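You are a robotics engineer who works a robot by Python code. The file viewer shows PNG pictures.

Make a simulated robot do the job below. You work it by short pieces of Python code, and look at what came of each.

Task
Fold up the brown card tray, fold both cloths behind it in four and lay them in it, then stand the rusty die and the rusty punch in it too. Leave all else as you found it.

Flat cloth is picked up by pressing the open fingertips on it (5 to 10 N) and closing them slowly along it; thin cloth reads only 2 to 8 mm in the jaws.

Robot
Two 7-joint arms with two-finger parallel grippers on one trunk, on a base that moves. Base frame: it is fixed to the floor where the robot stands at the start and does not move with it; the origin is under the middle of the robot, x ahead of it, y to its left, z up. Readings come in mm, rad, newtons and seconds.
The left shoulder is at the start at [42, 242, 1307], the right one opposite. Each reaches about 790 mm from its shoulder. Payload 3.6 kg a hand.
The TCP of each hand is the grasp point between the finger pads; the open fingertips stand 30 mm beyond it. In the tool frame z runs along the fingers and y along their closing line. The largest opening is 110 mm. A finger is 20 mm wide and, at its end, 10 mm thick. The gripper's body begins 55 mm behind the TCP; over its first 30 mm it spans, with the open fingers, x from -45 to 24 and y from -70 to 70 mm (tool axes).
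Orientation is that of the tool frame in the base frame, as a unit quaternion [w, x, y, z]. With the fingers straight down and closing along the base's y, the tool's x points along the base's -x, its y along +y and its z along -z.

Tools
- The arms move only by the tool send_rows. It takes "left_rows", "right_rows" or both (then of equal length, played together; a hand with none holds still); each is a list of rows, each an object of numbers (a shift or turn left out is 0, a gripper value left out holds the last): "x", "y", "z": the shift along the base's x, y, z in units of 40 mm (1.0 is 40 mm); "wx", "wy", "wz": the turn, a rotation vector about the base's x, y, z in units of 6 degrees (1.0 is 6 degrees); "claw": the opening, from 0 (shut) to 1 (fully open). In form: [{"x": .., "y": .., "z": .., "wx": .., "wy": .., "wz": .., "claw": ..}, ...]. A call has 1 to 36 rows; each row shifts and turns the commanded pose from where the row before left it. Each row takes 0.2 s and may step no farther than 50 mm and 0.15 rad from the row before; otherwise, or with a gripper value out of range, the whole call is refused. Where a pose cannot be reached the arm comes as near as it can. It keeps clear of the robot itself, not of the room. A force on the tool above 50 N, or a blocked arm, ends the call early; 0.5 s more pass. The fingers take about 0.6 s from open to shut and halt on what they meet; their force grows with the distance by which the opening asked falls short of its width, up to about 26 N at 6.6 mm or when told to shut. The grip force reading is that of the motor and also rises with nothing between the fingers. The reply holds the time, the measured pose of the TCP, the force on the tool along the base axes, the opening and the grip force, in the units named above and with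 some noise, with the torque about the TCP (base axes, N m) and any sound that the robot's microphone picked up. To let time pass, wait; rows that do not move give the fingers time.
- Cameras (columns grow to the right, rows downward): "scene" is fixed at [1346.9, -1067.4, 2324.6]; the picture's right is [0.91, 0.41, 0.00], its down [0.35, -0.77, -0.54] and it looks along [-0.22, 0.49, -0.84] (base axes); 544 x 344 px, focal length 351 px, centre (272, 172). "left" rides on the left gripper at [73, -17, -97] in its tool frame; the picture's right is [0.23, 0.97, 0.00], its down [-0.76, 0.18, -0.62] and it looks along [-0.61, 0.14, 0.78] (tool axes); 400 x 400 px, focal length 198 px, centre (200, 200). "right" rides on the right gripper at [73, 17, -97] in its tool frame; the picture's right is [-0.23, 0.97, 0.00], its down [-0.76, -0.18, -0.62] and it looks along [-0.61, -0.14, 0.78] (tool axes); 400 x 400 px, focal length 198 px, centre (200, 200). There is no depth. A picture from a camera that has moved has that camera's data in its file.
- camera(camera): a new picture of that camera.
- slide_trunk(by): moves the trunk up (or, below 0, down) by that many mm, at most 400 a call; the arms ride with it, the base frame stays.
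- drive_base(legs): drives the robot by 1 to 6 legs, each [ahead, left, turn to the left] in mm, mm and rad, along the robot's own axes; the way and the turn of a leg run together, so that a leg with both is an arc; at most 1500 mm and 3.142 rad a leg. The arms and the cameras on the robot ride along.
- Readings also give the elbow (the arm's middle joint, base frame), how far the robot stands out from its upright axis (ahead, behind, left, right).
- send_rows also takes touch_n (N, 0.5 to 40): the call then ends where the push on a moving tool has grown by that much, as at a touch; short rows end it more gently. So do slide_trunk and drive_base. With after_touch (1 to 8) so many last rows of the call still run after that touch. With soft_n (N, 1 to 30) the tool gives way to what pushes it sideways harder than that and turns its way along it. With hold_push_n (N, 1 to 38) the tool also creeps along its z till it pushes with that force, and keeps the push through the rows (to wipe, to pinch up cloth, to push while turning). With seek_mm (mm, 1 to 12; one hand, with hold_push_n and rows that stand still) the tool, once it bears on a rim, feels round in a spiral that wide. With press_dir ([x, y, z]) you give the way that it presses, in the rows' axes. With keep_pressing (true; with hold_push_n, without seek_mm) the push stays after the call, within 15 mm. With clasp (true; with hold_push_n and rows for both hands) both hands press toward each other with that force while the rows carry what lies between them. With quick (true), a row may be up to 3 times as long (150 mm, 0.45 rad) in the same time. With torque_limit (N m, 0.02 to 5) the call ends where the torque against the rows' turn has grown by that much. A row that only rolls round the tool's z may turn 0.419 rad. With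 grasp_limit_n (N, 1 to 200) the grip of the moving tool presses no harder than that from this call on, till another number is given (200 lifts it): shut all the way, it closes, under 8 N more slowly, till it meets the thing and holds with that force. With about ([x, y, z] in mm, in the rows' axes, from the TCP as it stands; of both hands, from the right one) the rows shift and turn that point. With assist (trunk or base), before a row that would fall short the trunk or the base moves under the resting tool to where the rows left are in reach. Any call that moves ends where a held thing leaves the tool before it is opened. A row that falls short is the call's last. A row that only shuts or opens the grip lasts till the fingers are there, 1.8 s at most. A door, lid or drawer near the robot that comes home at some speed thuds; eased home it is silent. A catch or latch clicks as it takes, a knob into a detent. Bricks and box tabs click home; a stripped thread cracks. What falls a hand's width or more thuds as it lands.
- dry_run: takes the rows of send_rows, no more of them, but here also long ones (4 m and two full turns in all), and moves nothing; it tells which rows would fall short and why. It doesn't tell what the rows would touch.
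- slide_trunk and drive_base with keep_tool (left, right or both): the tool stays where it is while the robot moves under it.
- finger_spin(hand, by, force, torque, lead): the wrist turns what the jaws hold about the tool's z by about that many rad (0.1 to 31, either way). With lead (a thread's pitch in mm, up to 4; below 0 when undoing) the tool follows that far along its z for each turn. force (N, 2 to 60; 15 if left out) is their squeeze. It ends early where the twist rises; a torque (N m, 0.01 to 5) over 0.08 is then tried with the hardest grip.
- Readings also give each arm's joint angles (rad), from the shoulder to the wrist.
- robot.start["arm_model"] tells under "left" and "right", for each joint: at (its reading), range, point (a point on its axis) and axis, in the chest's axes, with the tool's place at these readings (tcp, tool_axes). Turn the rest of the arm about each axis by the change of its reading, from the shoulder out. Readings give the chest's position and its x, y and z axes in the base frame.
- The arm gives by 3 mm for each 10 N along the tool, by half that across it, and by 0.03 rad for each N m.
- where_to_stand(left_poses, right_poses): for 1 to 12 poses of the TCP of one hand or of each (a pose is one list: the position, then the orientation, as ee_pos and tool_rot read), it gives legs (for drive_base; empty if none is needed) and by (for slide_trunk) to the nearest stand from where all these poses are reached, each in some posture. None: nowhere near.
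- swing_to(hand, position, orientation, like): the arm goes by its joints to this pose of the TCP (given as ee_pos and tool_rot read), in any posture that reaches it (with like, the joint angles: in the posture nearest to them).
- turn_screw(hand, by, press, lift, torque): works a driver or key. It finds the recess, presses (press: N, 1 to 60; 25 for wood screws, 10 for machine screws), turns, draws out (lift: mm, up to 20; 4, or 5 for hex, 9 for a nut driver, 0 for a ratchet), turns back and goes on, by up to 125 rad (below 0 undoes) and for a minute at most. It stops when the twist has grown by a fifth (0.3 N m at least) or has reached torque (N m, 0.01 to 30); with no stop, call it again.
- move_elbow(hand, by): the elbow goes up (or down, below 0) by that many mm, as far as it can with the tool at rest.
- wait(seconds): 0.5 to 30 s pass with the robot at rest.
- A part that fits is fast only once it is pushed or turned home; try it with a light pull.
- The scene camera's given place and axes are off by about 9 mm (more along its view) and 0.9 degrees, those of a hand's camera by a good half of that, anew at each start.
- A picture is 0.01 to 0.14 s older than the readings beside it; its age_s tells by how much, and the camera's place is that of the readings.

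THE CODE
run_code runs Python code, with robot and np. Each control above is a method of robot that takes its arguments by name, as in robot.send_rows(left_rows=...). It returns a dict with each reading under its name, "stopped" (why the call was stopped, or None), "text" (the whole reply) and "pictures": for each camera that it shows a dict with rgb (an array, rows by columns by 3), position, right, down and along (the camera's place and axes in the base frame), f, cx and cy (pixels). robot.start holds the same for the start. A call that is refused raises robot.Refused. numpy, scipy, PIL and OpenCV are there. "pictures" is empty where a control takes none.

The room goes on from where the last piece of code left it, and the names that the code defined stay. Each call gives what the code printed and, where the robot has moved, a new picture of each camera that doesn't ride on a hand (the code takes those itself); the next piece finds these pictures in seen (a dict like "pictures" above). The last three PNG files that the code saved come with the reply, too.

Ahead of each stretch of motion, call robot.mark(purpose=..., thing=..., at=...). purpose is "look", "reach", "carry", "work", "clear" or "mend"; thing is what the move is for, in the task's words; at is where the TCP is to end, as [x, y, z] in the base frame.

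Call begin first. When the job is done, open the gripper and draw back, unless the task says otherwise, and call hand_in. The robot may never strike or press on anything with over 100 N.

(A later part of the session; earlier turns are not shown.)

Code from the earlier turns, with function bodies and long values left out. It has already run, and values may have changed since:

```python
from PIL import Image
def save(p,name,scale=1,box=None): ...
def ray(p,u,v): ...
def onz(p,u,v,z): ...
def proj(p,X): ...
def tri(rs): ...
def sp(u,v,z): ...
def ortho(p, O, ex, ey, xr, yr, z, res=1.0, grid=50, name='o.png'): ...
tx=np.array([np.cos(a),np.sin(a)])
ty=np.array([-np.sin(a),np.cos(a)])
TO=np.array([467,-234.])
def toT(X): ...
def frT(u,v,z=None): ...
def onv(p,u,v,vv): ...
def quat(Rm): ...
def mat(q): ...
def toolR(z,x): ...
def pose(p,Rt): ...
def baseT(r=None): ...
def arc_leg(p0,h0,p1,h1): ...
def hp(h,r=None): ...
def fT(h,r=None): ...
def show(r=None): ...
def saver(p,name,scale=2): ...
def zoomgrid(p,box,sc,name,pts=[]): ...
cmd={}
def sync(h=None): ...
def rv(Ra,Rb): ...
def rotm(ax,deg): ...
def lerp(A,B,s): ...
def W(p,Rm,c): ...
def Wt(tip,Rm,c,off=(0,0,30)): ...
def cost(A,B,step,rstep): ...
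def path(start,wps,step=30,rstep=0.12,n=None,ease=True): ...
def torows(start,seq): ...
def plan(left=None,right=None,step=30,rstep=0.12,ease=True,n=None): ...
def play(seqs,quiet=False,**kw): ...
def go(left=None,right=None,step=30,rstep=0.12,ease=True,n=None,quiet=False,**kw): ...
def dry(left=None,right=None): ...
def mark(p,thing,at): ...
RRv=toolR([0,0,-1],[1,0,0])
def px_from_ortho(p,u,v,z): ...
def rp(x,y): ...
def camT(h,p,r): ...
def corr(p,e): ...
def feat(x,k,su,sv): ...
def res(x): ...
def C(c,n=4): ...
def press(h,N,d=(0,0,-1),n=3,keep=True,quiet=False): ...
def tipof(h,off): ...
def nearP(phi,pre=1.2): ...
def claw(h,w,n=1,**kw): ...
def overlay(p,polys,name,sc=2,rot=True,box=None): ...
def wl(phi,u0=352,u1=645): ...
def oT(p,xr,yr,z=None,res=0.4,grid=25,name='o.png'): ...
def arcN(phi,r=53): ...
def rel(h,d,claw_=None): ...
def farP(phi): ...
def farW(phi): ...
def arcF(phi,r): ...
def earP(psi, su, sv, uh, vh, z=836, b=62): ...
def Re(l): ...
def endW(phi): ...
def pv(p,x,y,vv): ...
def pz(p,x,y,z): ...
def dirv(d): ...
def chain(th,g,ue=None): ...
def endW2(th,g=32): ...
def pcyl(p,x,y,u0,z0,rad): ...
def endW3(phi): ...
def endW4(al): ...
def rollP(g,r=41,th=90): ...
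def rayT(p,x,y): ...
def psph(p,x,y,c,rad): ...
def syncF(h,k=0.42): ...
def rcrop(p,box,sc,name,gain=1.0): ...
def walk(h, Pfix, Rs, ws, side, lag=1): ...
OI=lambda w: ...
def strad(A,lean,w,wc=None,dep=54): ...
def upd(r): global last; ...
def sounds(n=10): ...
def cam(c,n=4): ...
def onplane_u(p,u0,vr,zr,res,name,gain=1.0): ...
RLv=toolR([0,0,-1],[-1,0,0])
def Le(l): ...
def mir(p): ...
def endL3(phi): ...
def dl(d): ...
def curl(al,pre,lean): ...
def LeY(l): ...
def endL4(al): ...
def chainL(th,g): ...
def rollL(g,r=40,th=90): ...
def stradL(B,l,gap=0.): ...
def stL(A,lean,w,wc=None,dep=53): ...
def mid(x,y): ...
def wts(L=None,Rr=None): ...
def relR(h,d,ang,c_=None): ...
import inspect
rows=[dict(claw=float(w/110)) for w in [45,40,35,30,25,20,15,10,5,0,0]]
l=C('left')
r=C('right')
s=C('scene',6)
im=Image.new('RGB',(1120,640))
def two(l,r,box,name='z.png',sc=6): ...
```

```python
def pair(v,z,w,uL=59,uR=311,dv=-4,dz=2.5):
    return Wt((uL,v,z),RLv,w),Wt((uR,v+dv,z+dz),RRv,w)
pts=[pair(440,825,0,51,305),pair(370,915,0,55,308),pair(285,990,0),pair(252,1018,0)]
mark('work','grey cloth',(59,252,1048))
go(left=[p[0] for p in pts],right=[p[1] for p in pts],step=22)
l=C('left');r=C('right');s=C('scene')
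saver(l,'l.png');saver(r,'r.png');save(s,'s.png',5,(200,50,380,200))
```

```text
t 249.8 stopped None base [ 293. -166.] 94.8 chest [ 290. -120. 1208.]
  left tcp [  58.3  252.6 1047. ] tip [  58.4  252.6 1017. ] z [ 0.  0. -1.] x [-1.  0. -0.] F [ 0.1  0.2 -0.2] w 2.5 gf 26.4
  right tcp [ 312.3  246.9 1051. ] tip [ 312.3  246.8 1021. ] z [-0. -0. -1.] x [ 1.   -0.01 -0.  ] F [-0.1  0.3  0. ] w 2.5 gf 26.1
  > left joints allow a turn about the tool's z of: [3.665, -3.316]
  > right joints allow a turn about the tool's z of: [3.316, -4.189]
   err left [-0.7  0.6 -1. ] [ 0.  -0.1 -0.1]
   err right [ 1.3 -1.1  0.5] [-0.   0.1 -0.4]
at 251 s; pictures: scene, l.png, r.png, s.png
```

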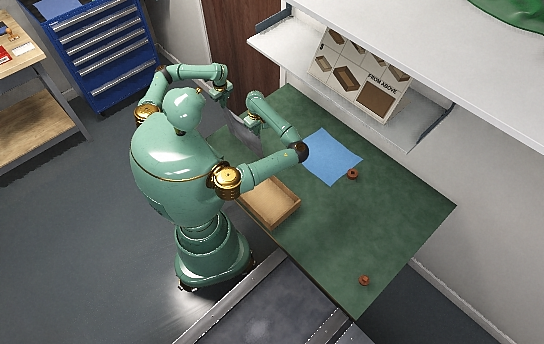

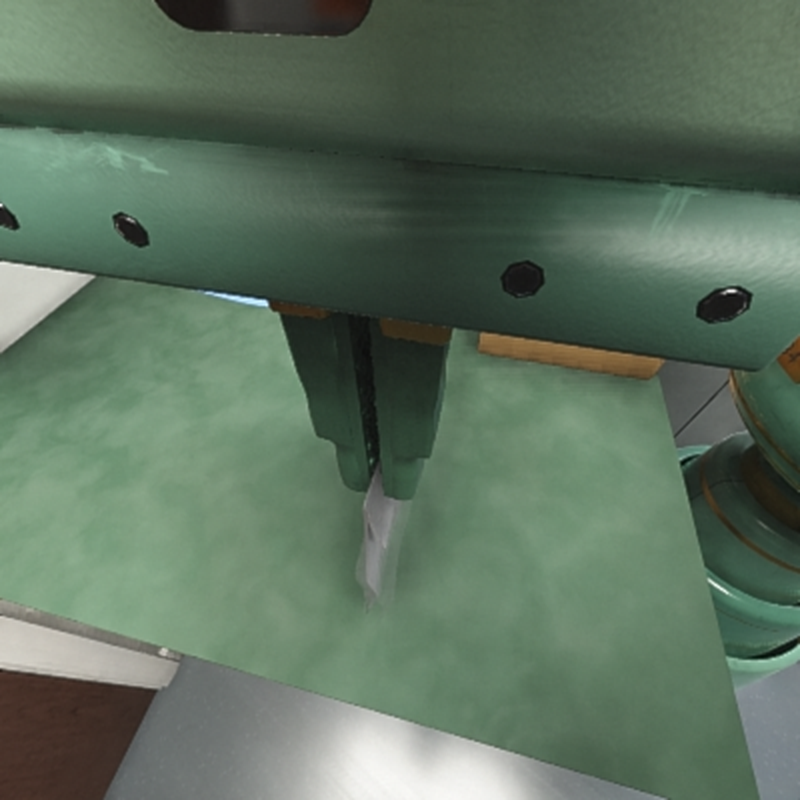

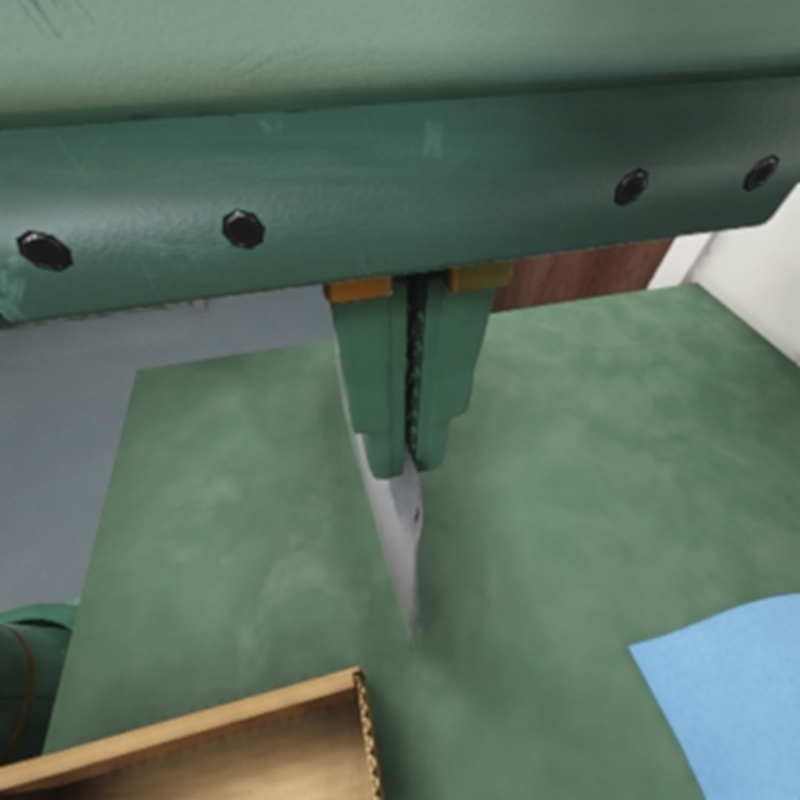

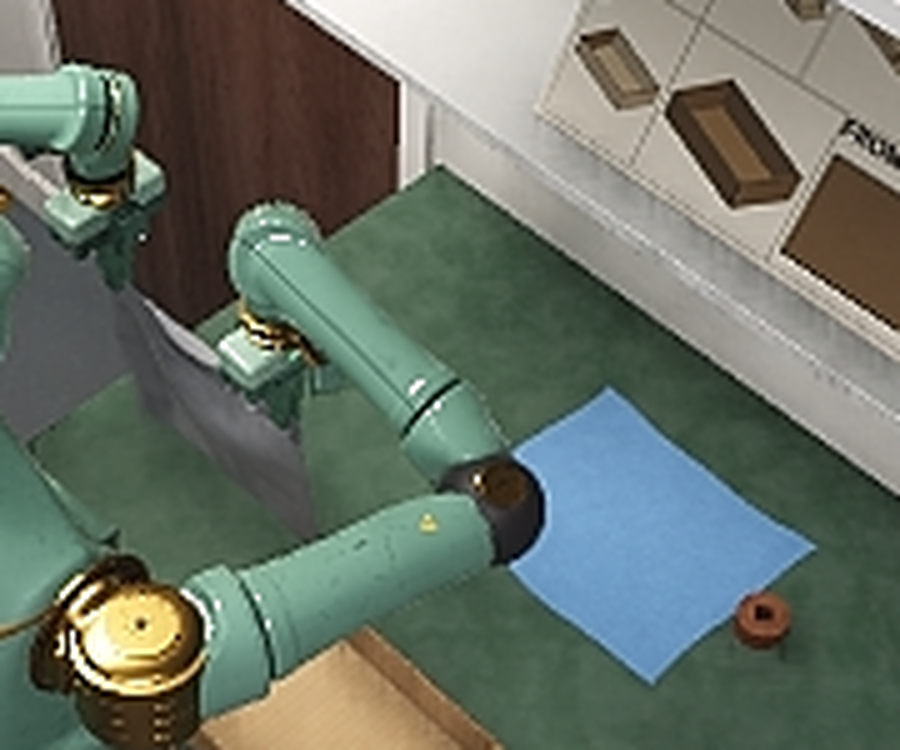

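```python
for z in (803,810,820,830): print(z,pz(r,414,642,z),pz(l,370,612,z),toT(onz(s,262.6,158,z)).round(1))
two(l,r,[(140,220,240,320),(160,230,260,330)],sc=5)
```

```text
803 [342.2 251.  803. ] [ 51.9 270.4 803. ] [310.1 277.8 803. ]
810 [343.  250.6 810. ] [ 50.7 269.6 810. ] [313.9 274.5 810. ]
820 [344. 250. 820.] [ 49.1 268.5 820. ] [319.3 269.9 820. ]
830 [345.1 249.3 830. ] [ 47.4 267.4 830. ] [324.7 265.2 830. ]
at 251 s; pictures: z.png
```

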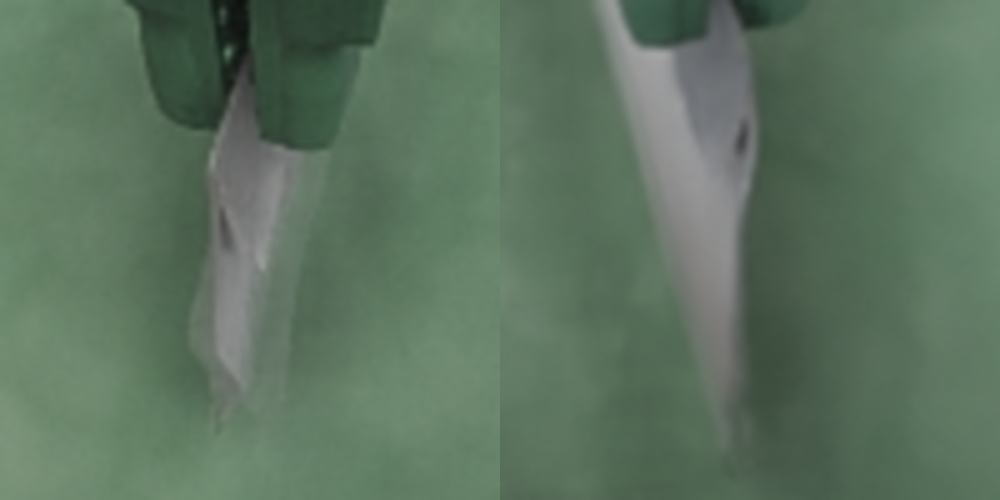

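```python
l=C('left',1);r=C('right',1)
two(l,r,[(140,220,240,330),(160,225,260,335)],sc=5)
l2=C('left',3);r2=C('right',3)
two(l2,r2,[(140,220,240,330),(160,225,260,335)],name='z2.png',sc=5)
```

```text
at 253 s; pictures: z.png, z2.png
```

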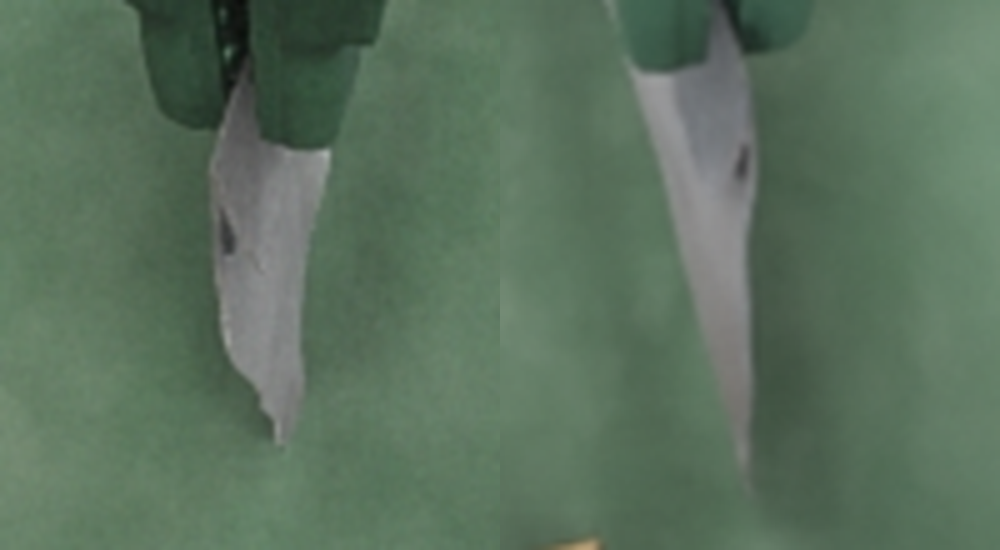

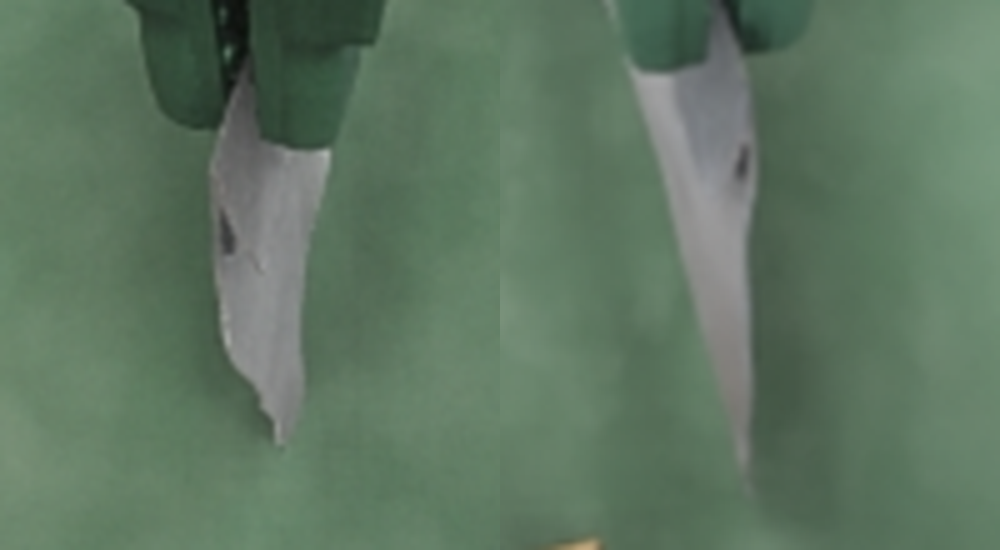

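```python
pts=[pair(275,1000,0),pair(335,942,0),pair(402,874,0)]
mark('work','grey cloth',(59,402,904))
go(left=[p[0] for p in pts],right=[p[1] for p in pts],step=16)
l=C('left',2);r=C('right',2);s=C('scene')
a1=oT(l,(-20,160),(220,460),z=802,res=0.4,name='ol.png');a2=oT(r,(200,380),(220,460),z=804,res=0.4,name='or.png')
def join(names,out):
    ims=[Image.open(n) for n in names];im=Image.new('RGB',(sum(i.width for i in ims),max(i.height for i in ims)));x=0
    for i in ims: im.paste(i,(x,0));x+=i.width
    im.save(out)
join(['ol.png','or.png'],'o.png')
saver(l,'l.png',1.5);saver(r,'r.png',1.5);join(['l.png','r.png'],'lr.png');save(s,'s.png',5,(200,50,380,200))
Image.open('o.png').save('o.png');Image.open('lr.png').save('lr.png')
```

```text
t 256.4 stopped None base [ 293. -166.] 94.8 chest [ 290. -120. 1208.]
  left tcp [ 58.5 403.3 903.1] tip [ 58.6 403.2 873.1] z [ 0.   -0.01 -1.  ] x [-1.  0. -0.] F [-0.1 -0.3  0.3] w 2.5 gf 26.6
  right tcp [312.  397.9 906.8] tip [311.8 397.8 876.8] z [-0.01 -0.   -1.  ] x [ 1.   -0.01 -0.01] F [-0.4  0.1 -0.3] w 2.5 gf 26.1
  > left joints allow a turn about the tool's z of: [2.618, -3.316]
  > right joints allow a turn about the tool's z of: [2.967, -2.967]
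   err left [-0.5  1.3 -0.9] [-0.3 -0.1 -0.1]
   err right [ 1.  -0.1  0.3] [-0.1  0.3 -0.3]
at 257 s; pictures: scene, s.png, o.png, lr.png
```

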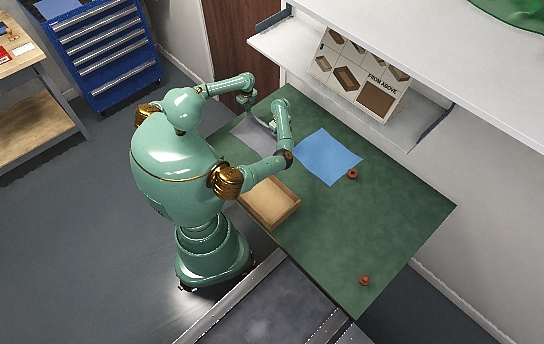

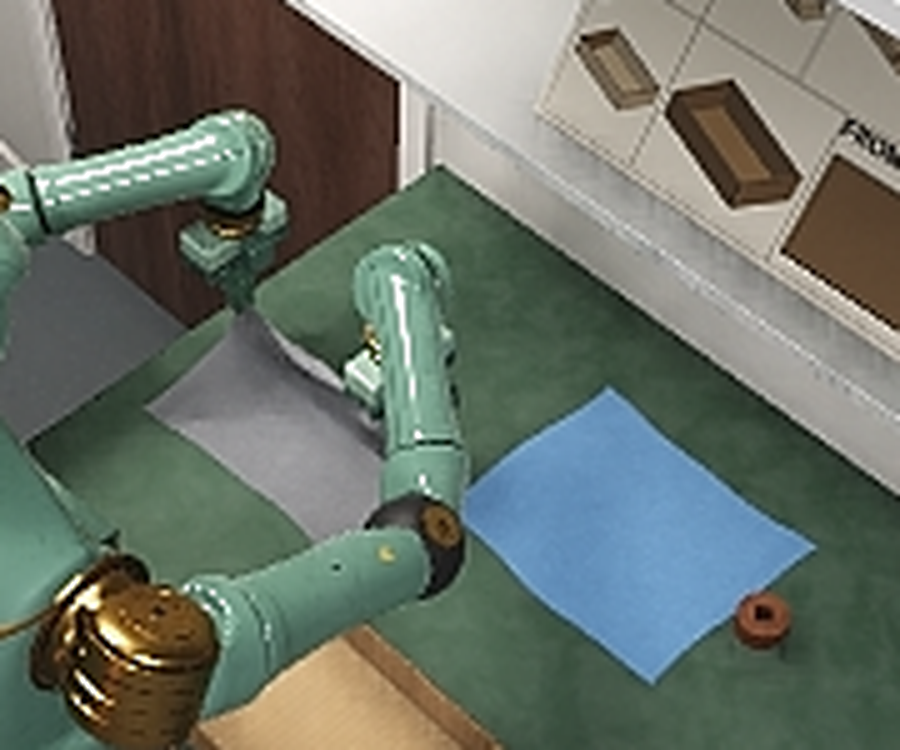

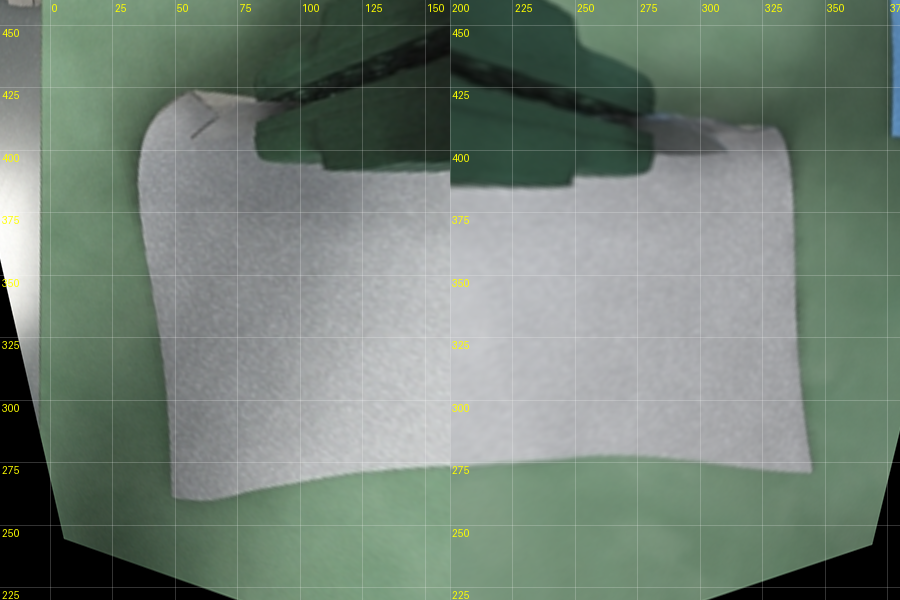

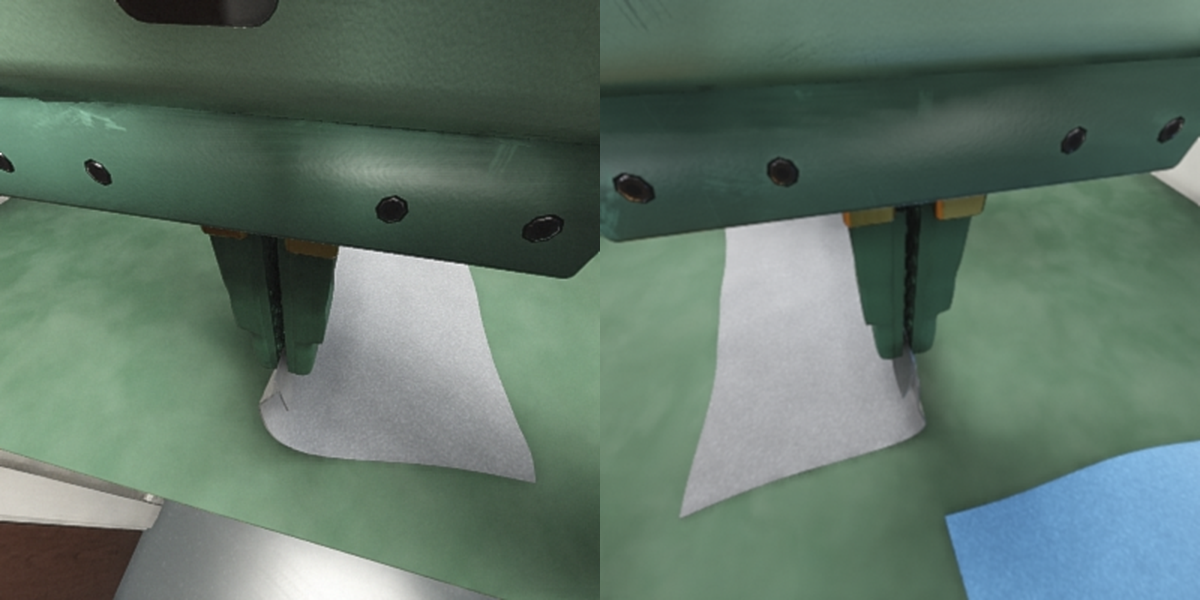

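```python
def P2(vl,vr,z,w,uL=69,uR=322): return Wt((uL,vl,z),RLv,w),Wt((uR,vr,z+2.5),RRv,w)
pts=[P2(350,354,856,0,65,317),P2(298,307,831,0)]
mark('work','grey cloth',(69,298,861))
go(left=[p[0] for p in pts],right=[p[1] for p in pts],step=14)
def look2(ul,ur,vr,z=803,n=2,sbox=(200,50,380,200)):
    global l,r,s
    l=C('left',n);r=C('right',n);s=C('scene',3)
    oT(l,ul,vr,z=z,res=0.4,name='ol.png');oT(r,ur,vr,z=z+2,res=0.4,name='or.png');join(['ol.png','or.png'],'o.png')
    saver(l,'l.png',2);saver(r,'r.png',2)
    A=Image.open('l.png').crop((100,250,750,750));B=Image.open('r.png').crop((50,250,700,750))
    im=Image.new('RGB',(1300,500));im.paste(A,(0,0));im.paste(B,(650,0));im.save('lr.png')
    save(s,'s.png',5,sbox);Image.open('o.png').save('o.png');Image.open('lr.png').save('lr.png')
look2((0,180),(210,390),(220,440))
```

```text
t 259.0 stopped None base [ 293. -166.] 94.8 chest [ 290. -120. 1208.]
  left tcp [ 68.7 299.3 861.3] tip [ 68.7 299.2 831.3] z [ 0. -0. -1.] x [-1.  0. -0.] F [-0.3  0.2 -0.2] w 2.5 gf 26.0
  right tcp [322.7 306.2 863.7] tip [322.7 305.9 833.7] z [-0.   -0.01 -1.  ] x [ 1. -0. -0.] F [-0.3 -0.1 -0.2] w 2.5 gf 25.5
  > left joints allow a turn about the tool's z of: [2.967, -3.142]
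  > right joints allow a turn about the tool's z of: [2.618, -3.316]
   err left [-0.3  1.3  0.3] [-0.1 -0.  -0.1]
   err right [ 0.7 -0.8  0.2] [-0.5  0.  -0.2]
at 259 s; pictures: scene, s.png, o.png, lr.png
```

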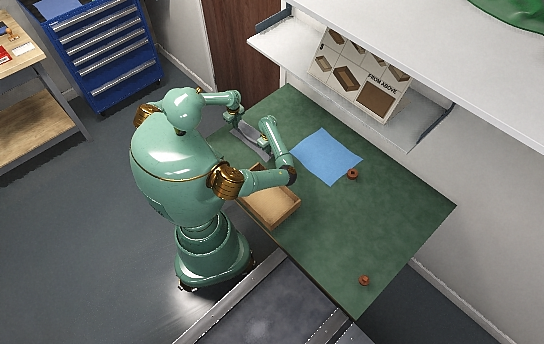

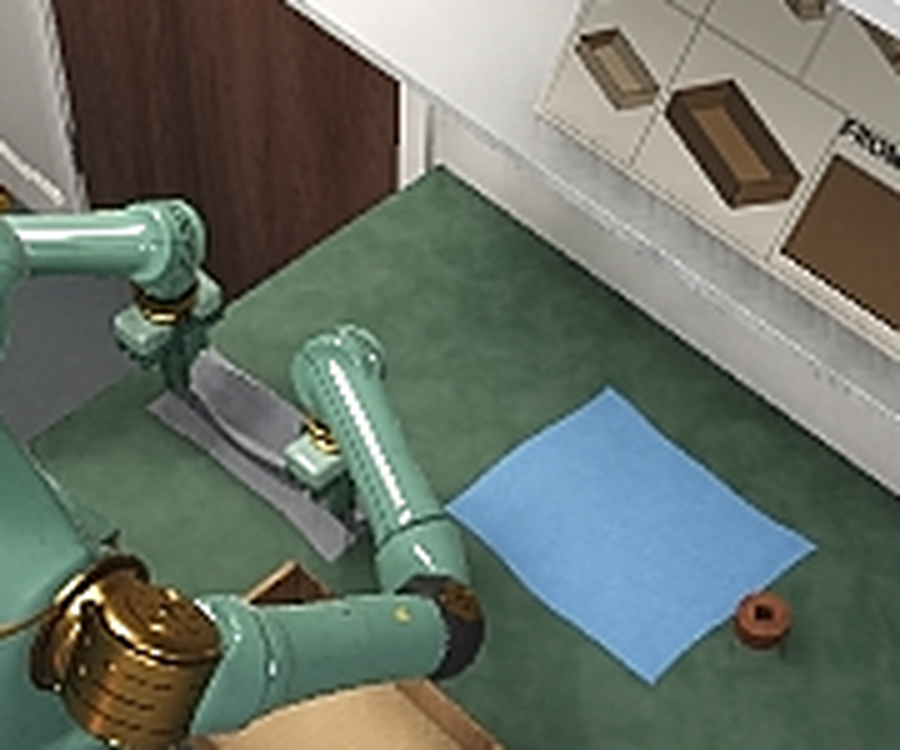

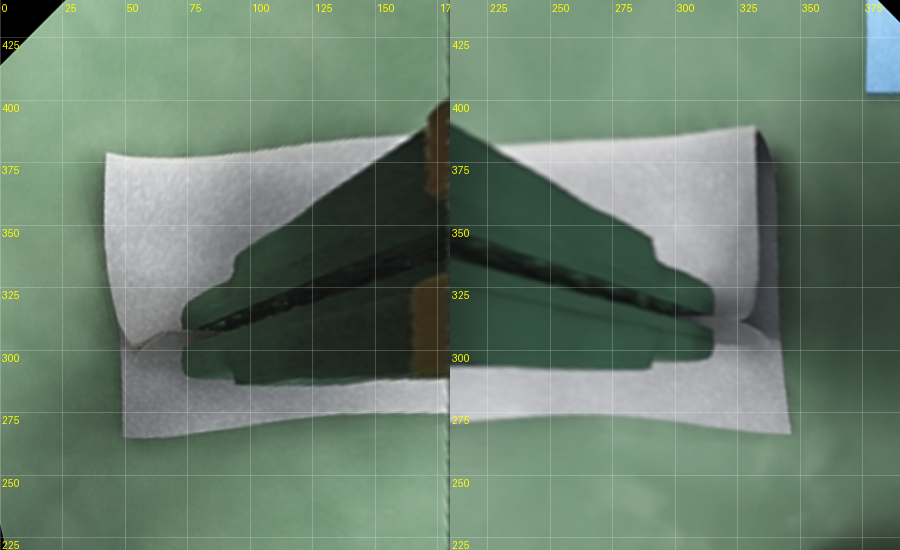

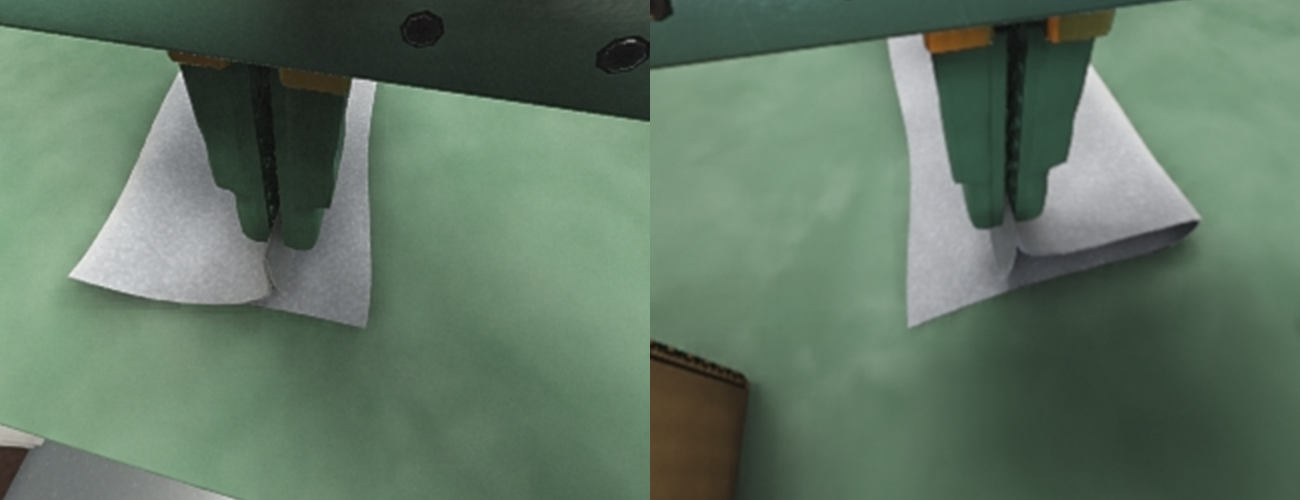

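```python
s=C('scene',12)
save(s,'s.png',16,(222,110,282,168))
two(l,r,[(150,220,250,310),(150,215,250,305)],sc=6)
for P in [(69,299,831),(322,306,831),(195,302,831),(195,302,805),(195,275,803)]:
    q=proj(s,frT(*P));print(P,(np.array(q[:2])-[222,110])*16)
```

```text
(69, 299, 831) [220.04945119 276.21214322]
(322, 306, 831) [735.26788204 691.52446342]
(195, 302, 831) [468.92216774 478.47412596]
(195, 302, 805) [472.78790001 525.979183  ]
(195, 275, 803) [413.84664043 573.00502915]
at 259 s; pictures: s.png, z.png
```

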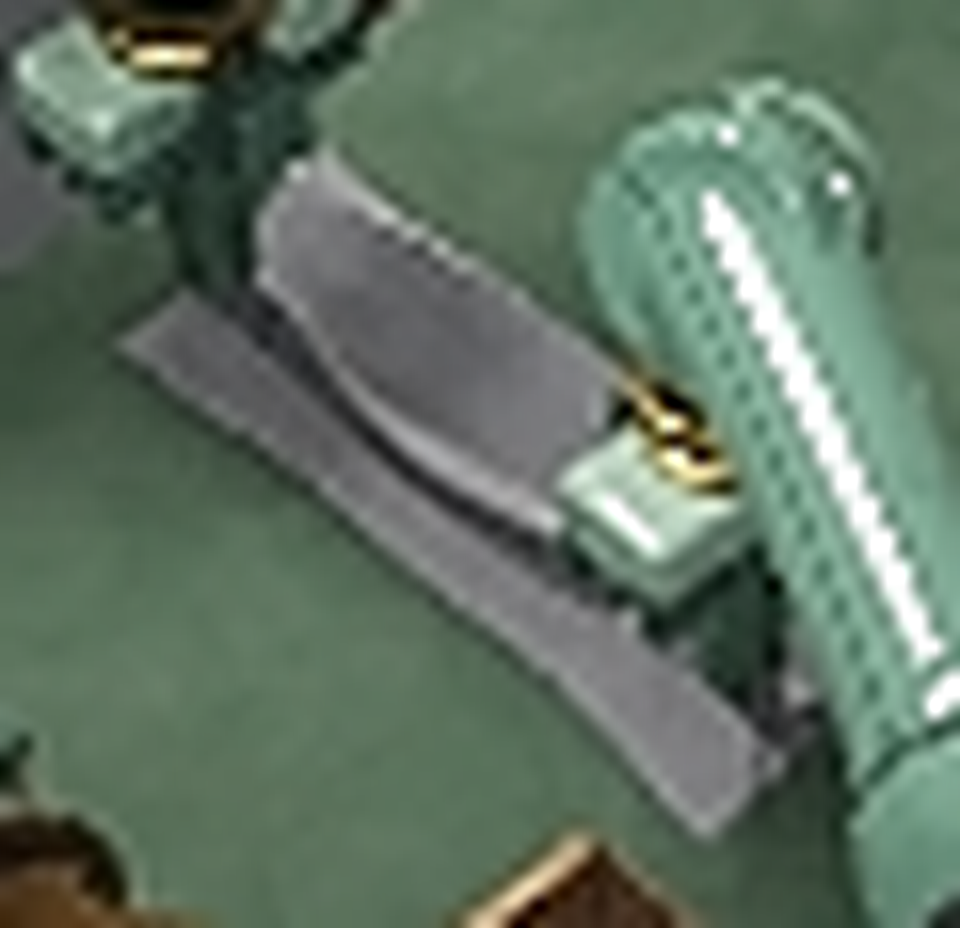

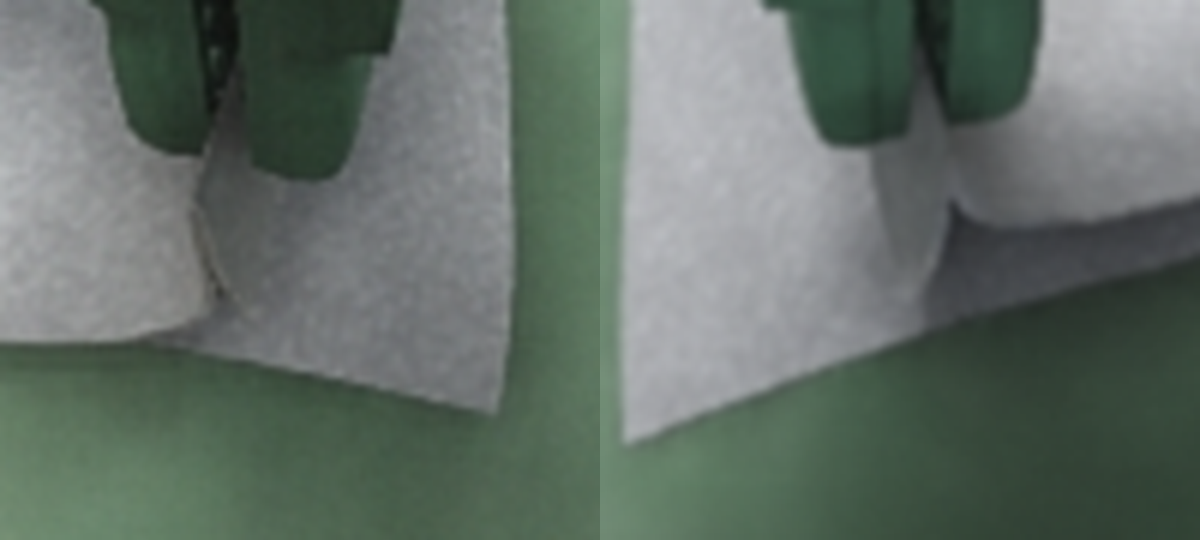

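```python
pts=[P2(308,313,820,0),P2(321,324,807,0)]
mark('work','grey cloth',(69,321,835))
go(left=[p[0] for p in pts],right=[p[1] for p in pts],step=8)
look2((0,180),(210,390),(220,440))
save(C('scene',8),'s.png',16,(222,110,282,168))
```

```text
t 260.8 stopped None base [ 293. -166.] 94.8 chest [ 290. -121. 1207.]
  left tcp [ 68.6 321.3 837.7] tip [ 68.6 321.1 807.7] z [ 0.   -0.01 -1.  ] x [-1. -0. -0.] F [ 0.3 -0.9  1.1] w 2.5 gf 25.5
  right tcp [321.6 323.9 844.1] tip [321.5 323.8 814.1] z [-0.01 -0.01 -1.  ] x [ 1.   -0.   -0.01] F [-1.   0.4  9.2] w 2.5 gf 26.5
  > left joints allow a turn about the tool's z of: [2.793, -3.142]
  > right joints allow a turn about the tool's z of: [2.793, -3.142]
   err left [-0.4  0.3  0.7] [-0.3 -0.1  0.1]
   err right [-0.4 -0.1  4.6] [-0.3  0.3 -0.2]
at 261 s; pictures: scene, o.png, lr.png, s.png
```

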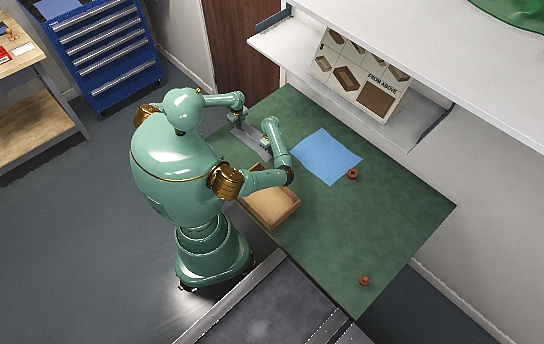

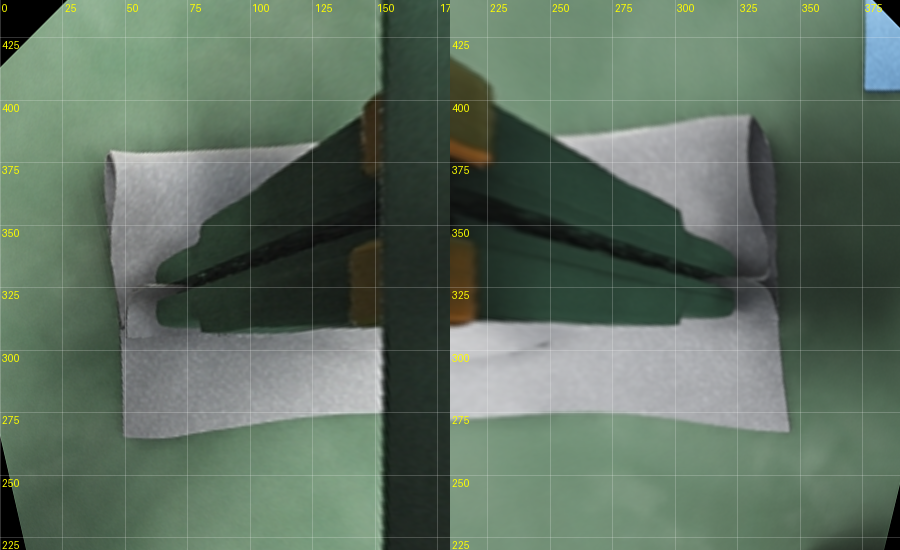

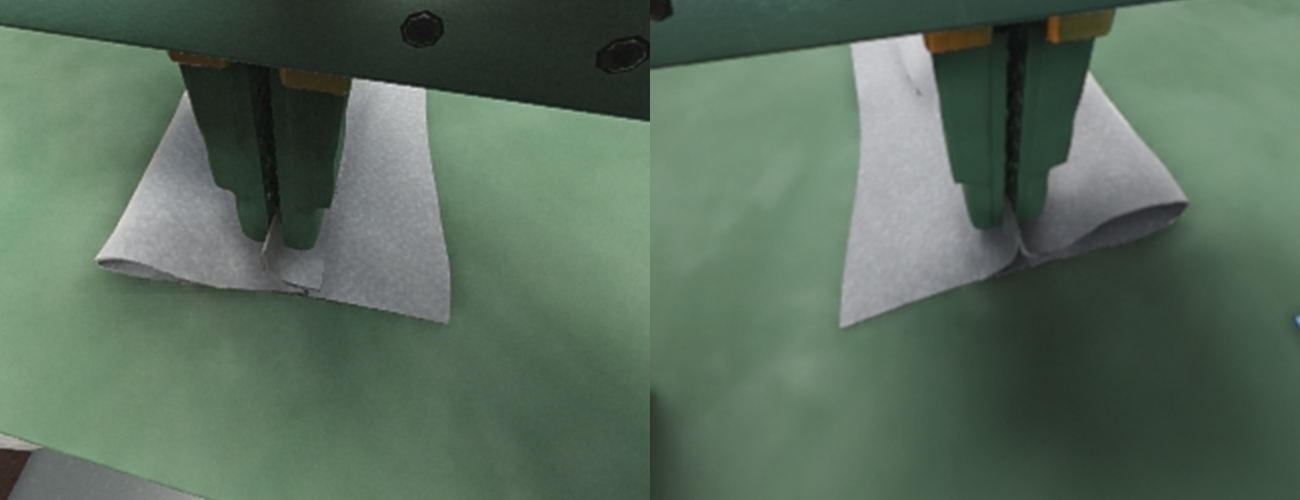

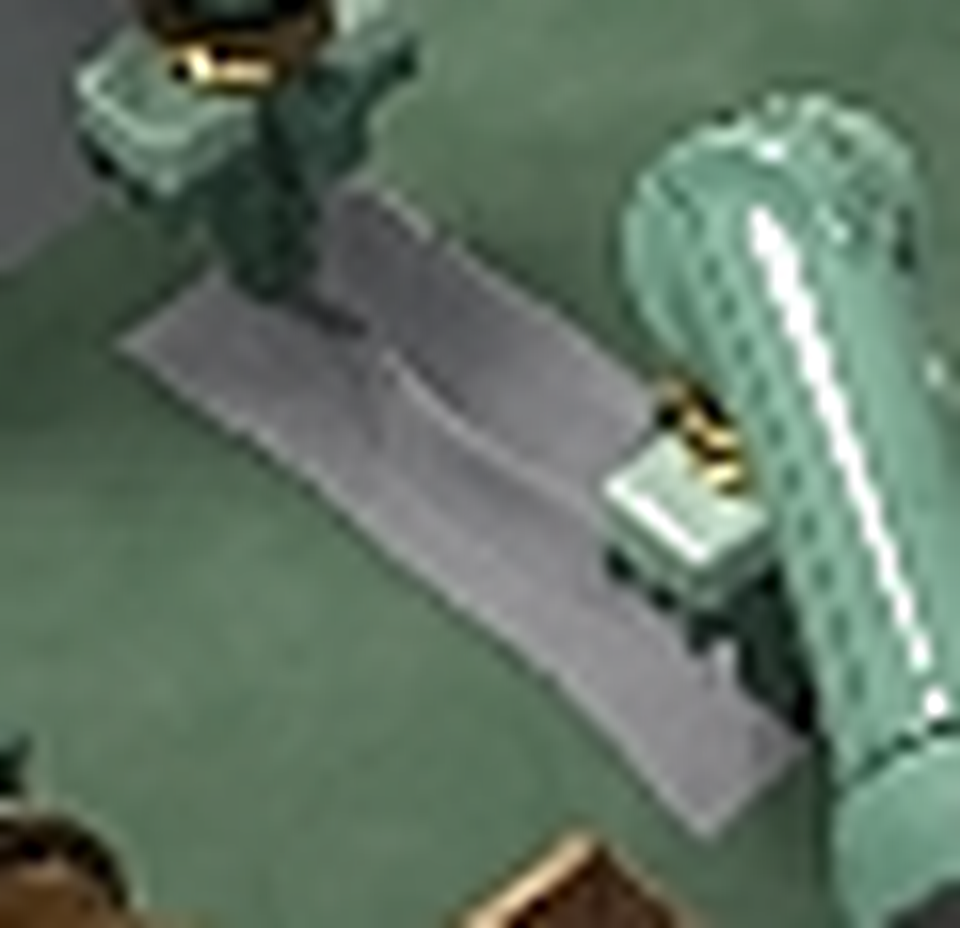

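```python
mark('work','grey cloth',(69,300,835))
go(right=[rel('right',(0,0,3.8))],n=1,quiet=True)
ws=[2.5,12,18,24,30,36,42,45]
seqs={}
for h in ['left','right']:
    p,Rm,c=cmd[h]
    seqs[h]=[(p+np.array([0,-(w-2.5)/2,0]),Rm,float(wc)) for w,wc in zip(ws[1:]+[ws[-1]],[0]+ws[1:])]
play(seqs,hold_push_n=2.5)
look2((0,180),(210,390),(220,440))
save(C('scene',8),'s.png',16,(222,110,282,168))
```

```text
t 263.9 stopped None base [ 293. -166.] 94.8 chest [ 290. -120. 1207.]
  left tcp [ 68.7 300.7 834. ] tip [ 68.7 300.8 804. ] z [ 0.  0. -1.] x [-1. -0. -0.] F [ 0.2 -0.2  3. ] w 45.0 gf 0.1
  right tcp [323.5 302.  840.5] tip [323.5 301.8 810.5] z [-0.   -0.01 -1.  ] x [ 1. -0. -0.] F [0.1 0.1 0.3] w 45.4 gf 0.0
  > left joints allow a turn about the tool's z of: [2.793, -3.142]
  > right joints allow a turn about the tool's z of: [2.618, -3.142]
   err left [-0.3  0.9 -3. ] [ 0.2 -0.1  0.1]
   err right [ 1.5 -0.7 -2.8] [-0.4  0.2 -0.2]
at 264 s; pictures: scene, o.png, lr.png, s.png
```

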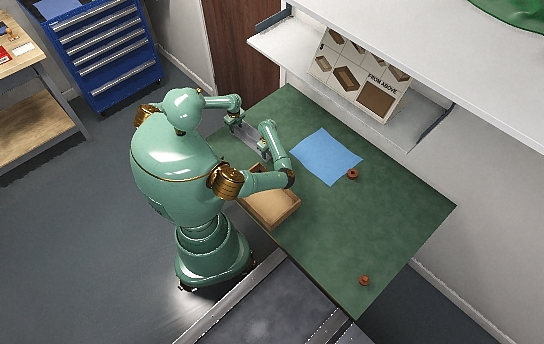

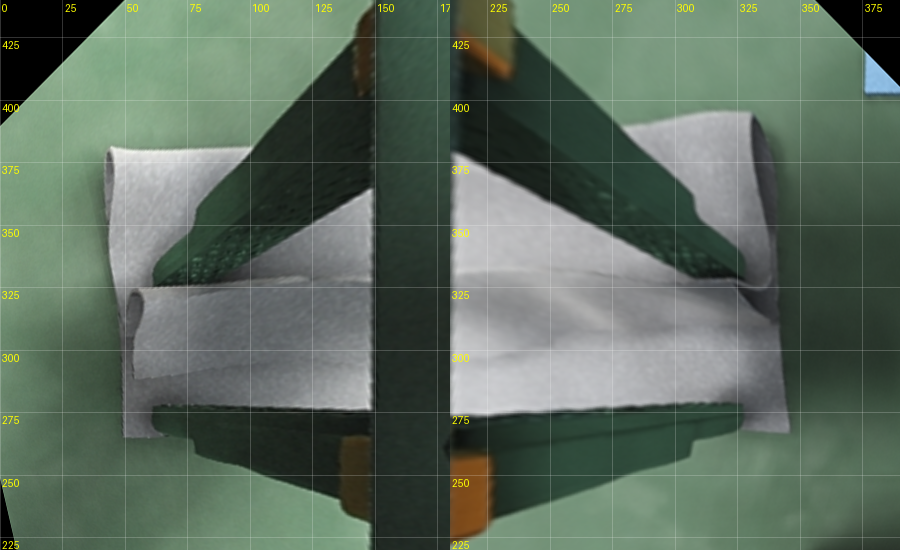

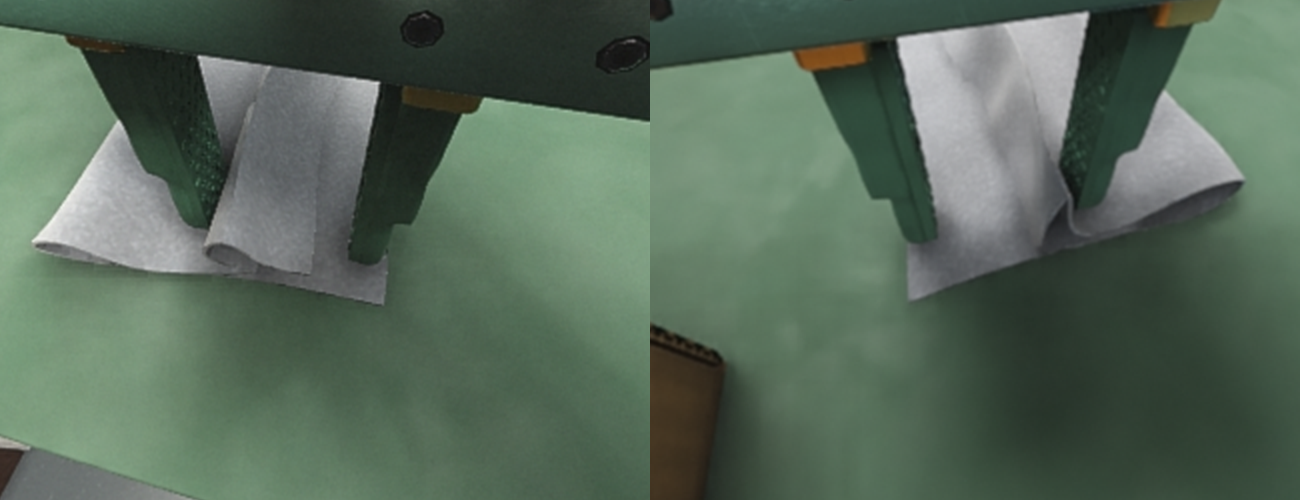

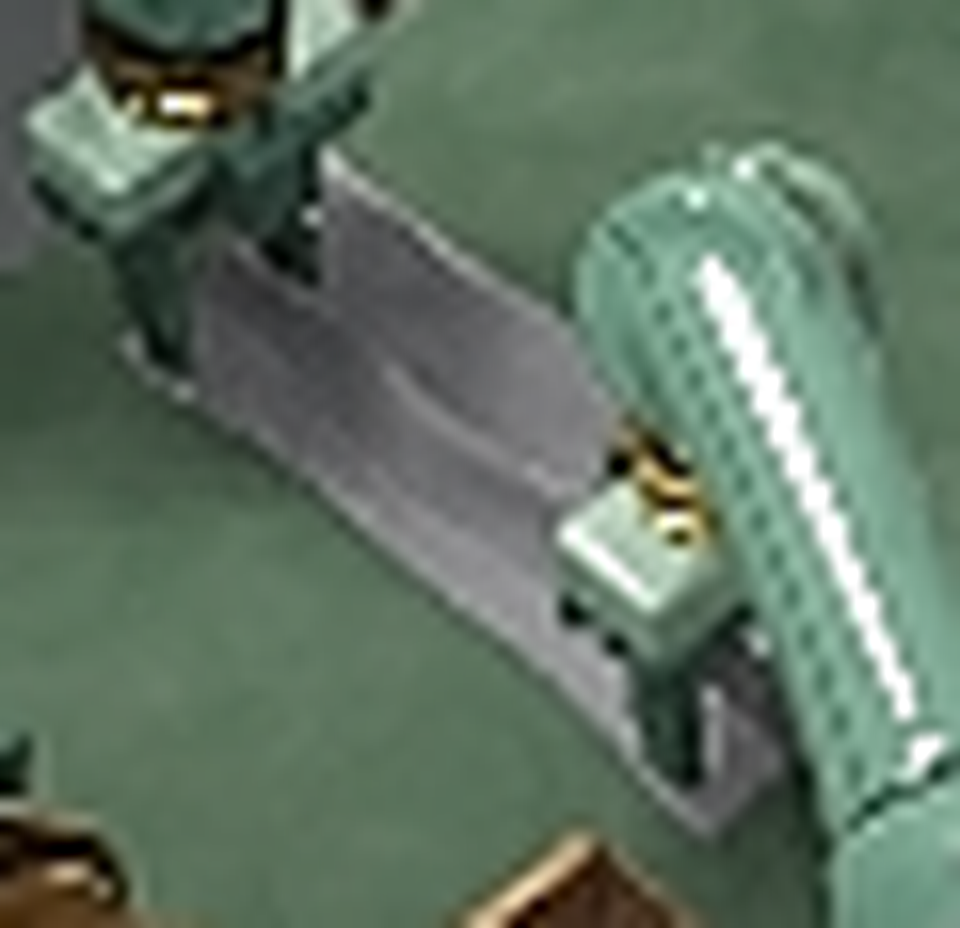

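```python
import cv2
def sideview(p,u0,vr,zr,res=0.2,name='sv.png',gain=1.5):
    vs=np.arange(vr[0],vr[1],res);zs=np.arange(zr[1],zr[0],-res)
    VV,ZZ=np.meshgrid(vs,zs)
    X=np.stack([TO[0]+u0*tx[0]+VV*ty[0],TO[1]+u0*tx[1]+VV*ty[1],ZZ],-1)-np.array(p['position'])
    d=X@np.array(p['along']);mx=(p['cx']+p['f']*(X@np.array(p['right']))/d-0.5).astype(np.float32);my=(p['cy']+p['f']*(X@np.array(p['down']))/d-0.5).astype(np.float32)
    im=np.clip(cv2.remap(np.asarray(p['rgb']).astype(np.float32),mx,my,cv2.INTER_CUBIC)*gain,0,255).astype(np.uint8).copy()
    for v in range(int(np.ceil(vr[0]/10)*10),int(vr[1]),10):
        x=int((v-vr[0])/res);cv2.line(im,(x,0),(x,8),(255,255,0),1)
        if v%20==0: cv2.putText(im,str(v),(x-12,20),0,0.4,(255,255,0),1)
    for z in range(int(np.ceil(zr[0]/10)*10),int(zr[1]),10):
        y=int((zr[1]-z)/res);cv2.line(im,(0,y),(8,y),(255,255,0),1);cv2.putText(im,str(z),(10,y+4),0,0.4,(255,255,0),1)
    Image.fromarray(im).save(name)
l=C('left',8);r=C('right',8)
sideview(l,48,(250,410),(785,850),0.15,'a.png',1.2);sideview(r,341,(250,410),(785,850),0.15,'b.png',1.4)
two(l,r,[(120,200,260,300),(130,190,270,290)],sc=5)
```

```text
at 264 s; pictures: a.png, b.png, z.png
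```

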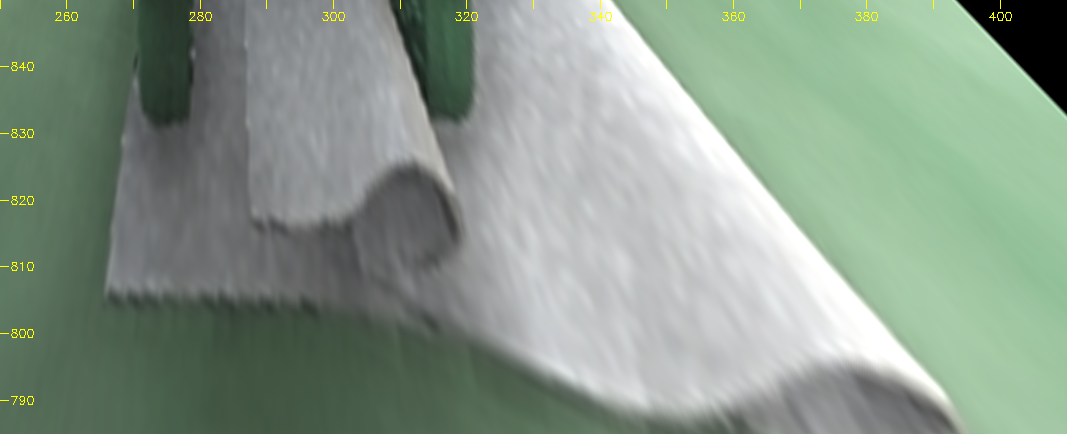

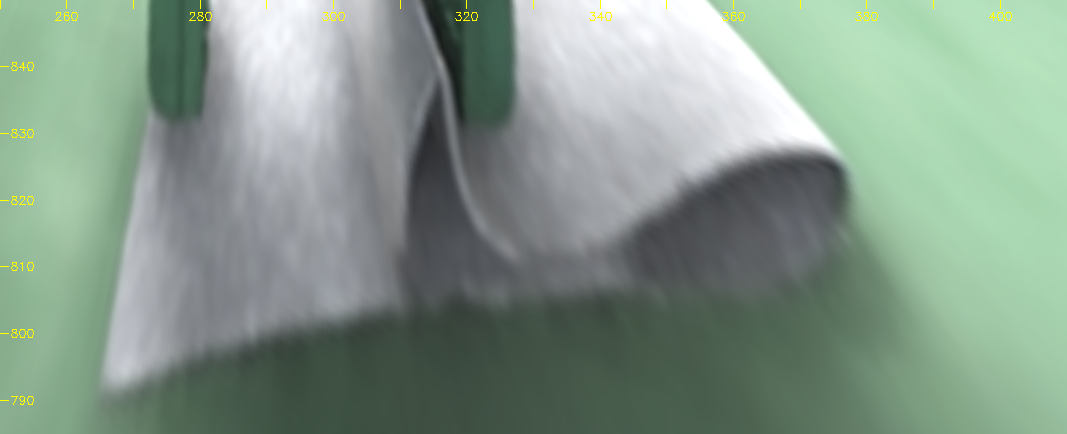

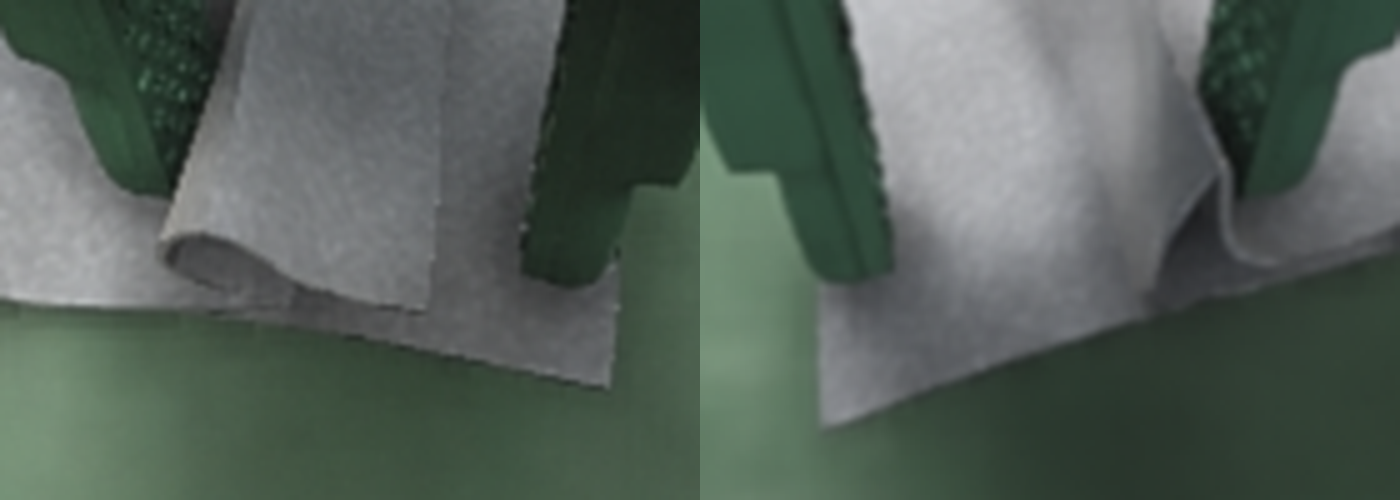

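```python
syncF('left');syncF('right')
mark('mend','grey cloth',(69,316,835))
go(left=[Wt((69,301,818),RLv,45),Wt((69,316,819),RLv,34),Wt((69,316,808),RLv,34)],
   right=[Wt((322,310,822),RRv,45),Wt((322,344,822),RRv,38),Wt((322,339,811),RRv,38)],step=10)
look2((0,180),(210,390),(220,440))
```

```text
t 266.1 stopped None base [ 293. -166.] 94.8 chest [ 290. -120. 1207.]
  left tcp [ 69.5 315.9 838. ] tip [ 69.5 315.7 808. ] z [-0.   -0.01 -1.  ] x [-1. -0.  0.] F [0.2 0.1 0.4] w 33.2 gf 0.1
  right tcp [322.1 339.3 841.9] tip [322.  339.3 811.9] z [-0.  0. -1.] x [ 1.  0. -0.] F [-0.1 -0.1 -0.1] w 36.5 gf 0.1
  > left joints allow a turn about the tool's z of: [2.793, -3.142]
  > right joints allow a turn about the tool's z of: [2.793, -3.142]
   err left [ 0.5 -0.1  0. ] [-0.4  0.   0.1]
   err right [0.1 0.3 0.9] [0.1 0.1 0.2]
at 266 s; pictures: scene, s.png, o.png, lr.png
```

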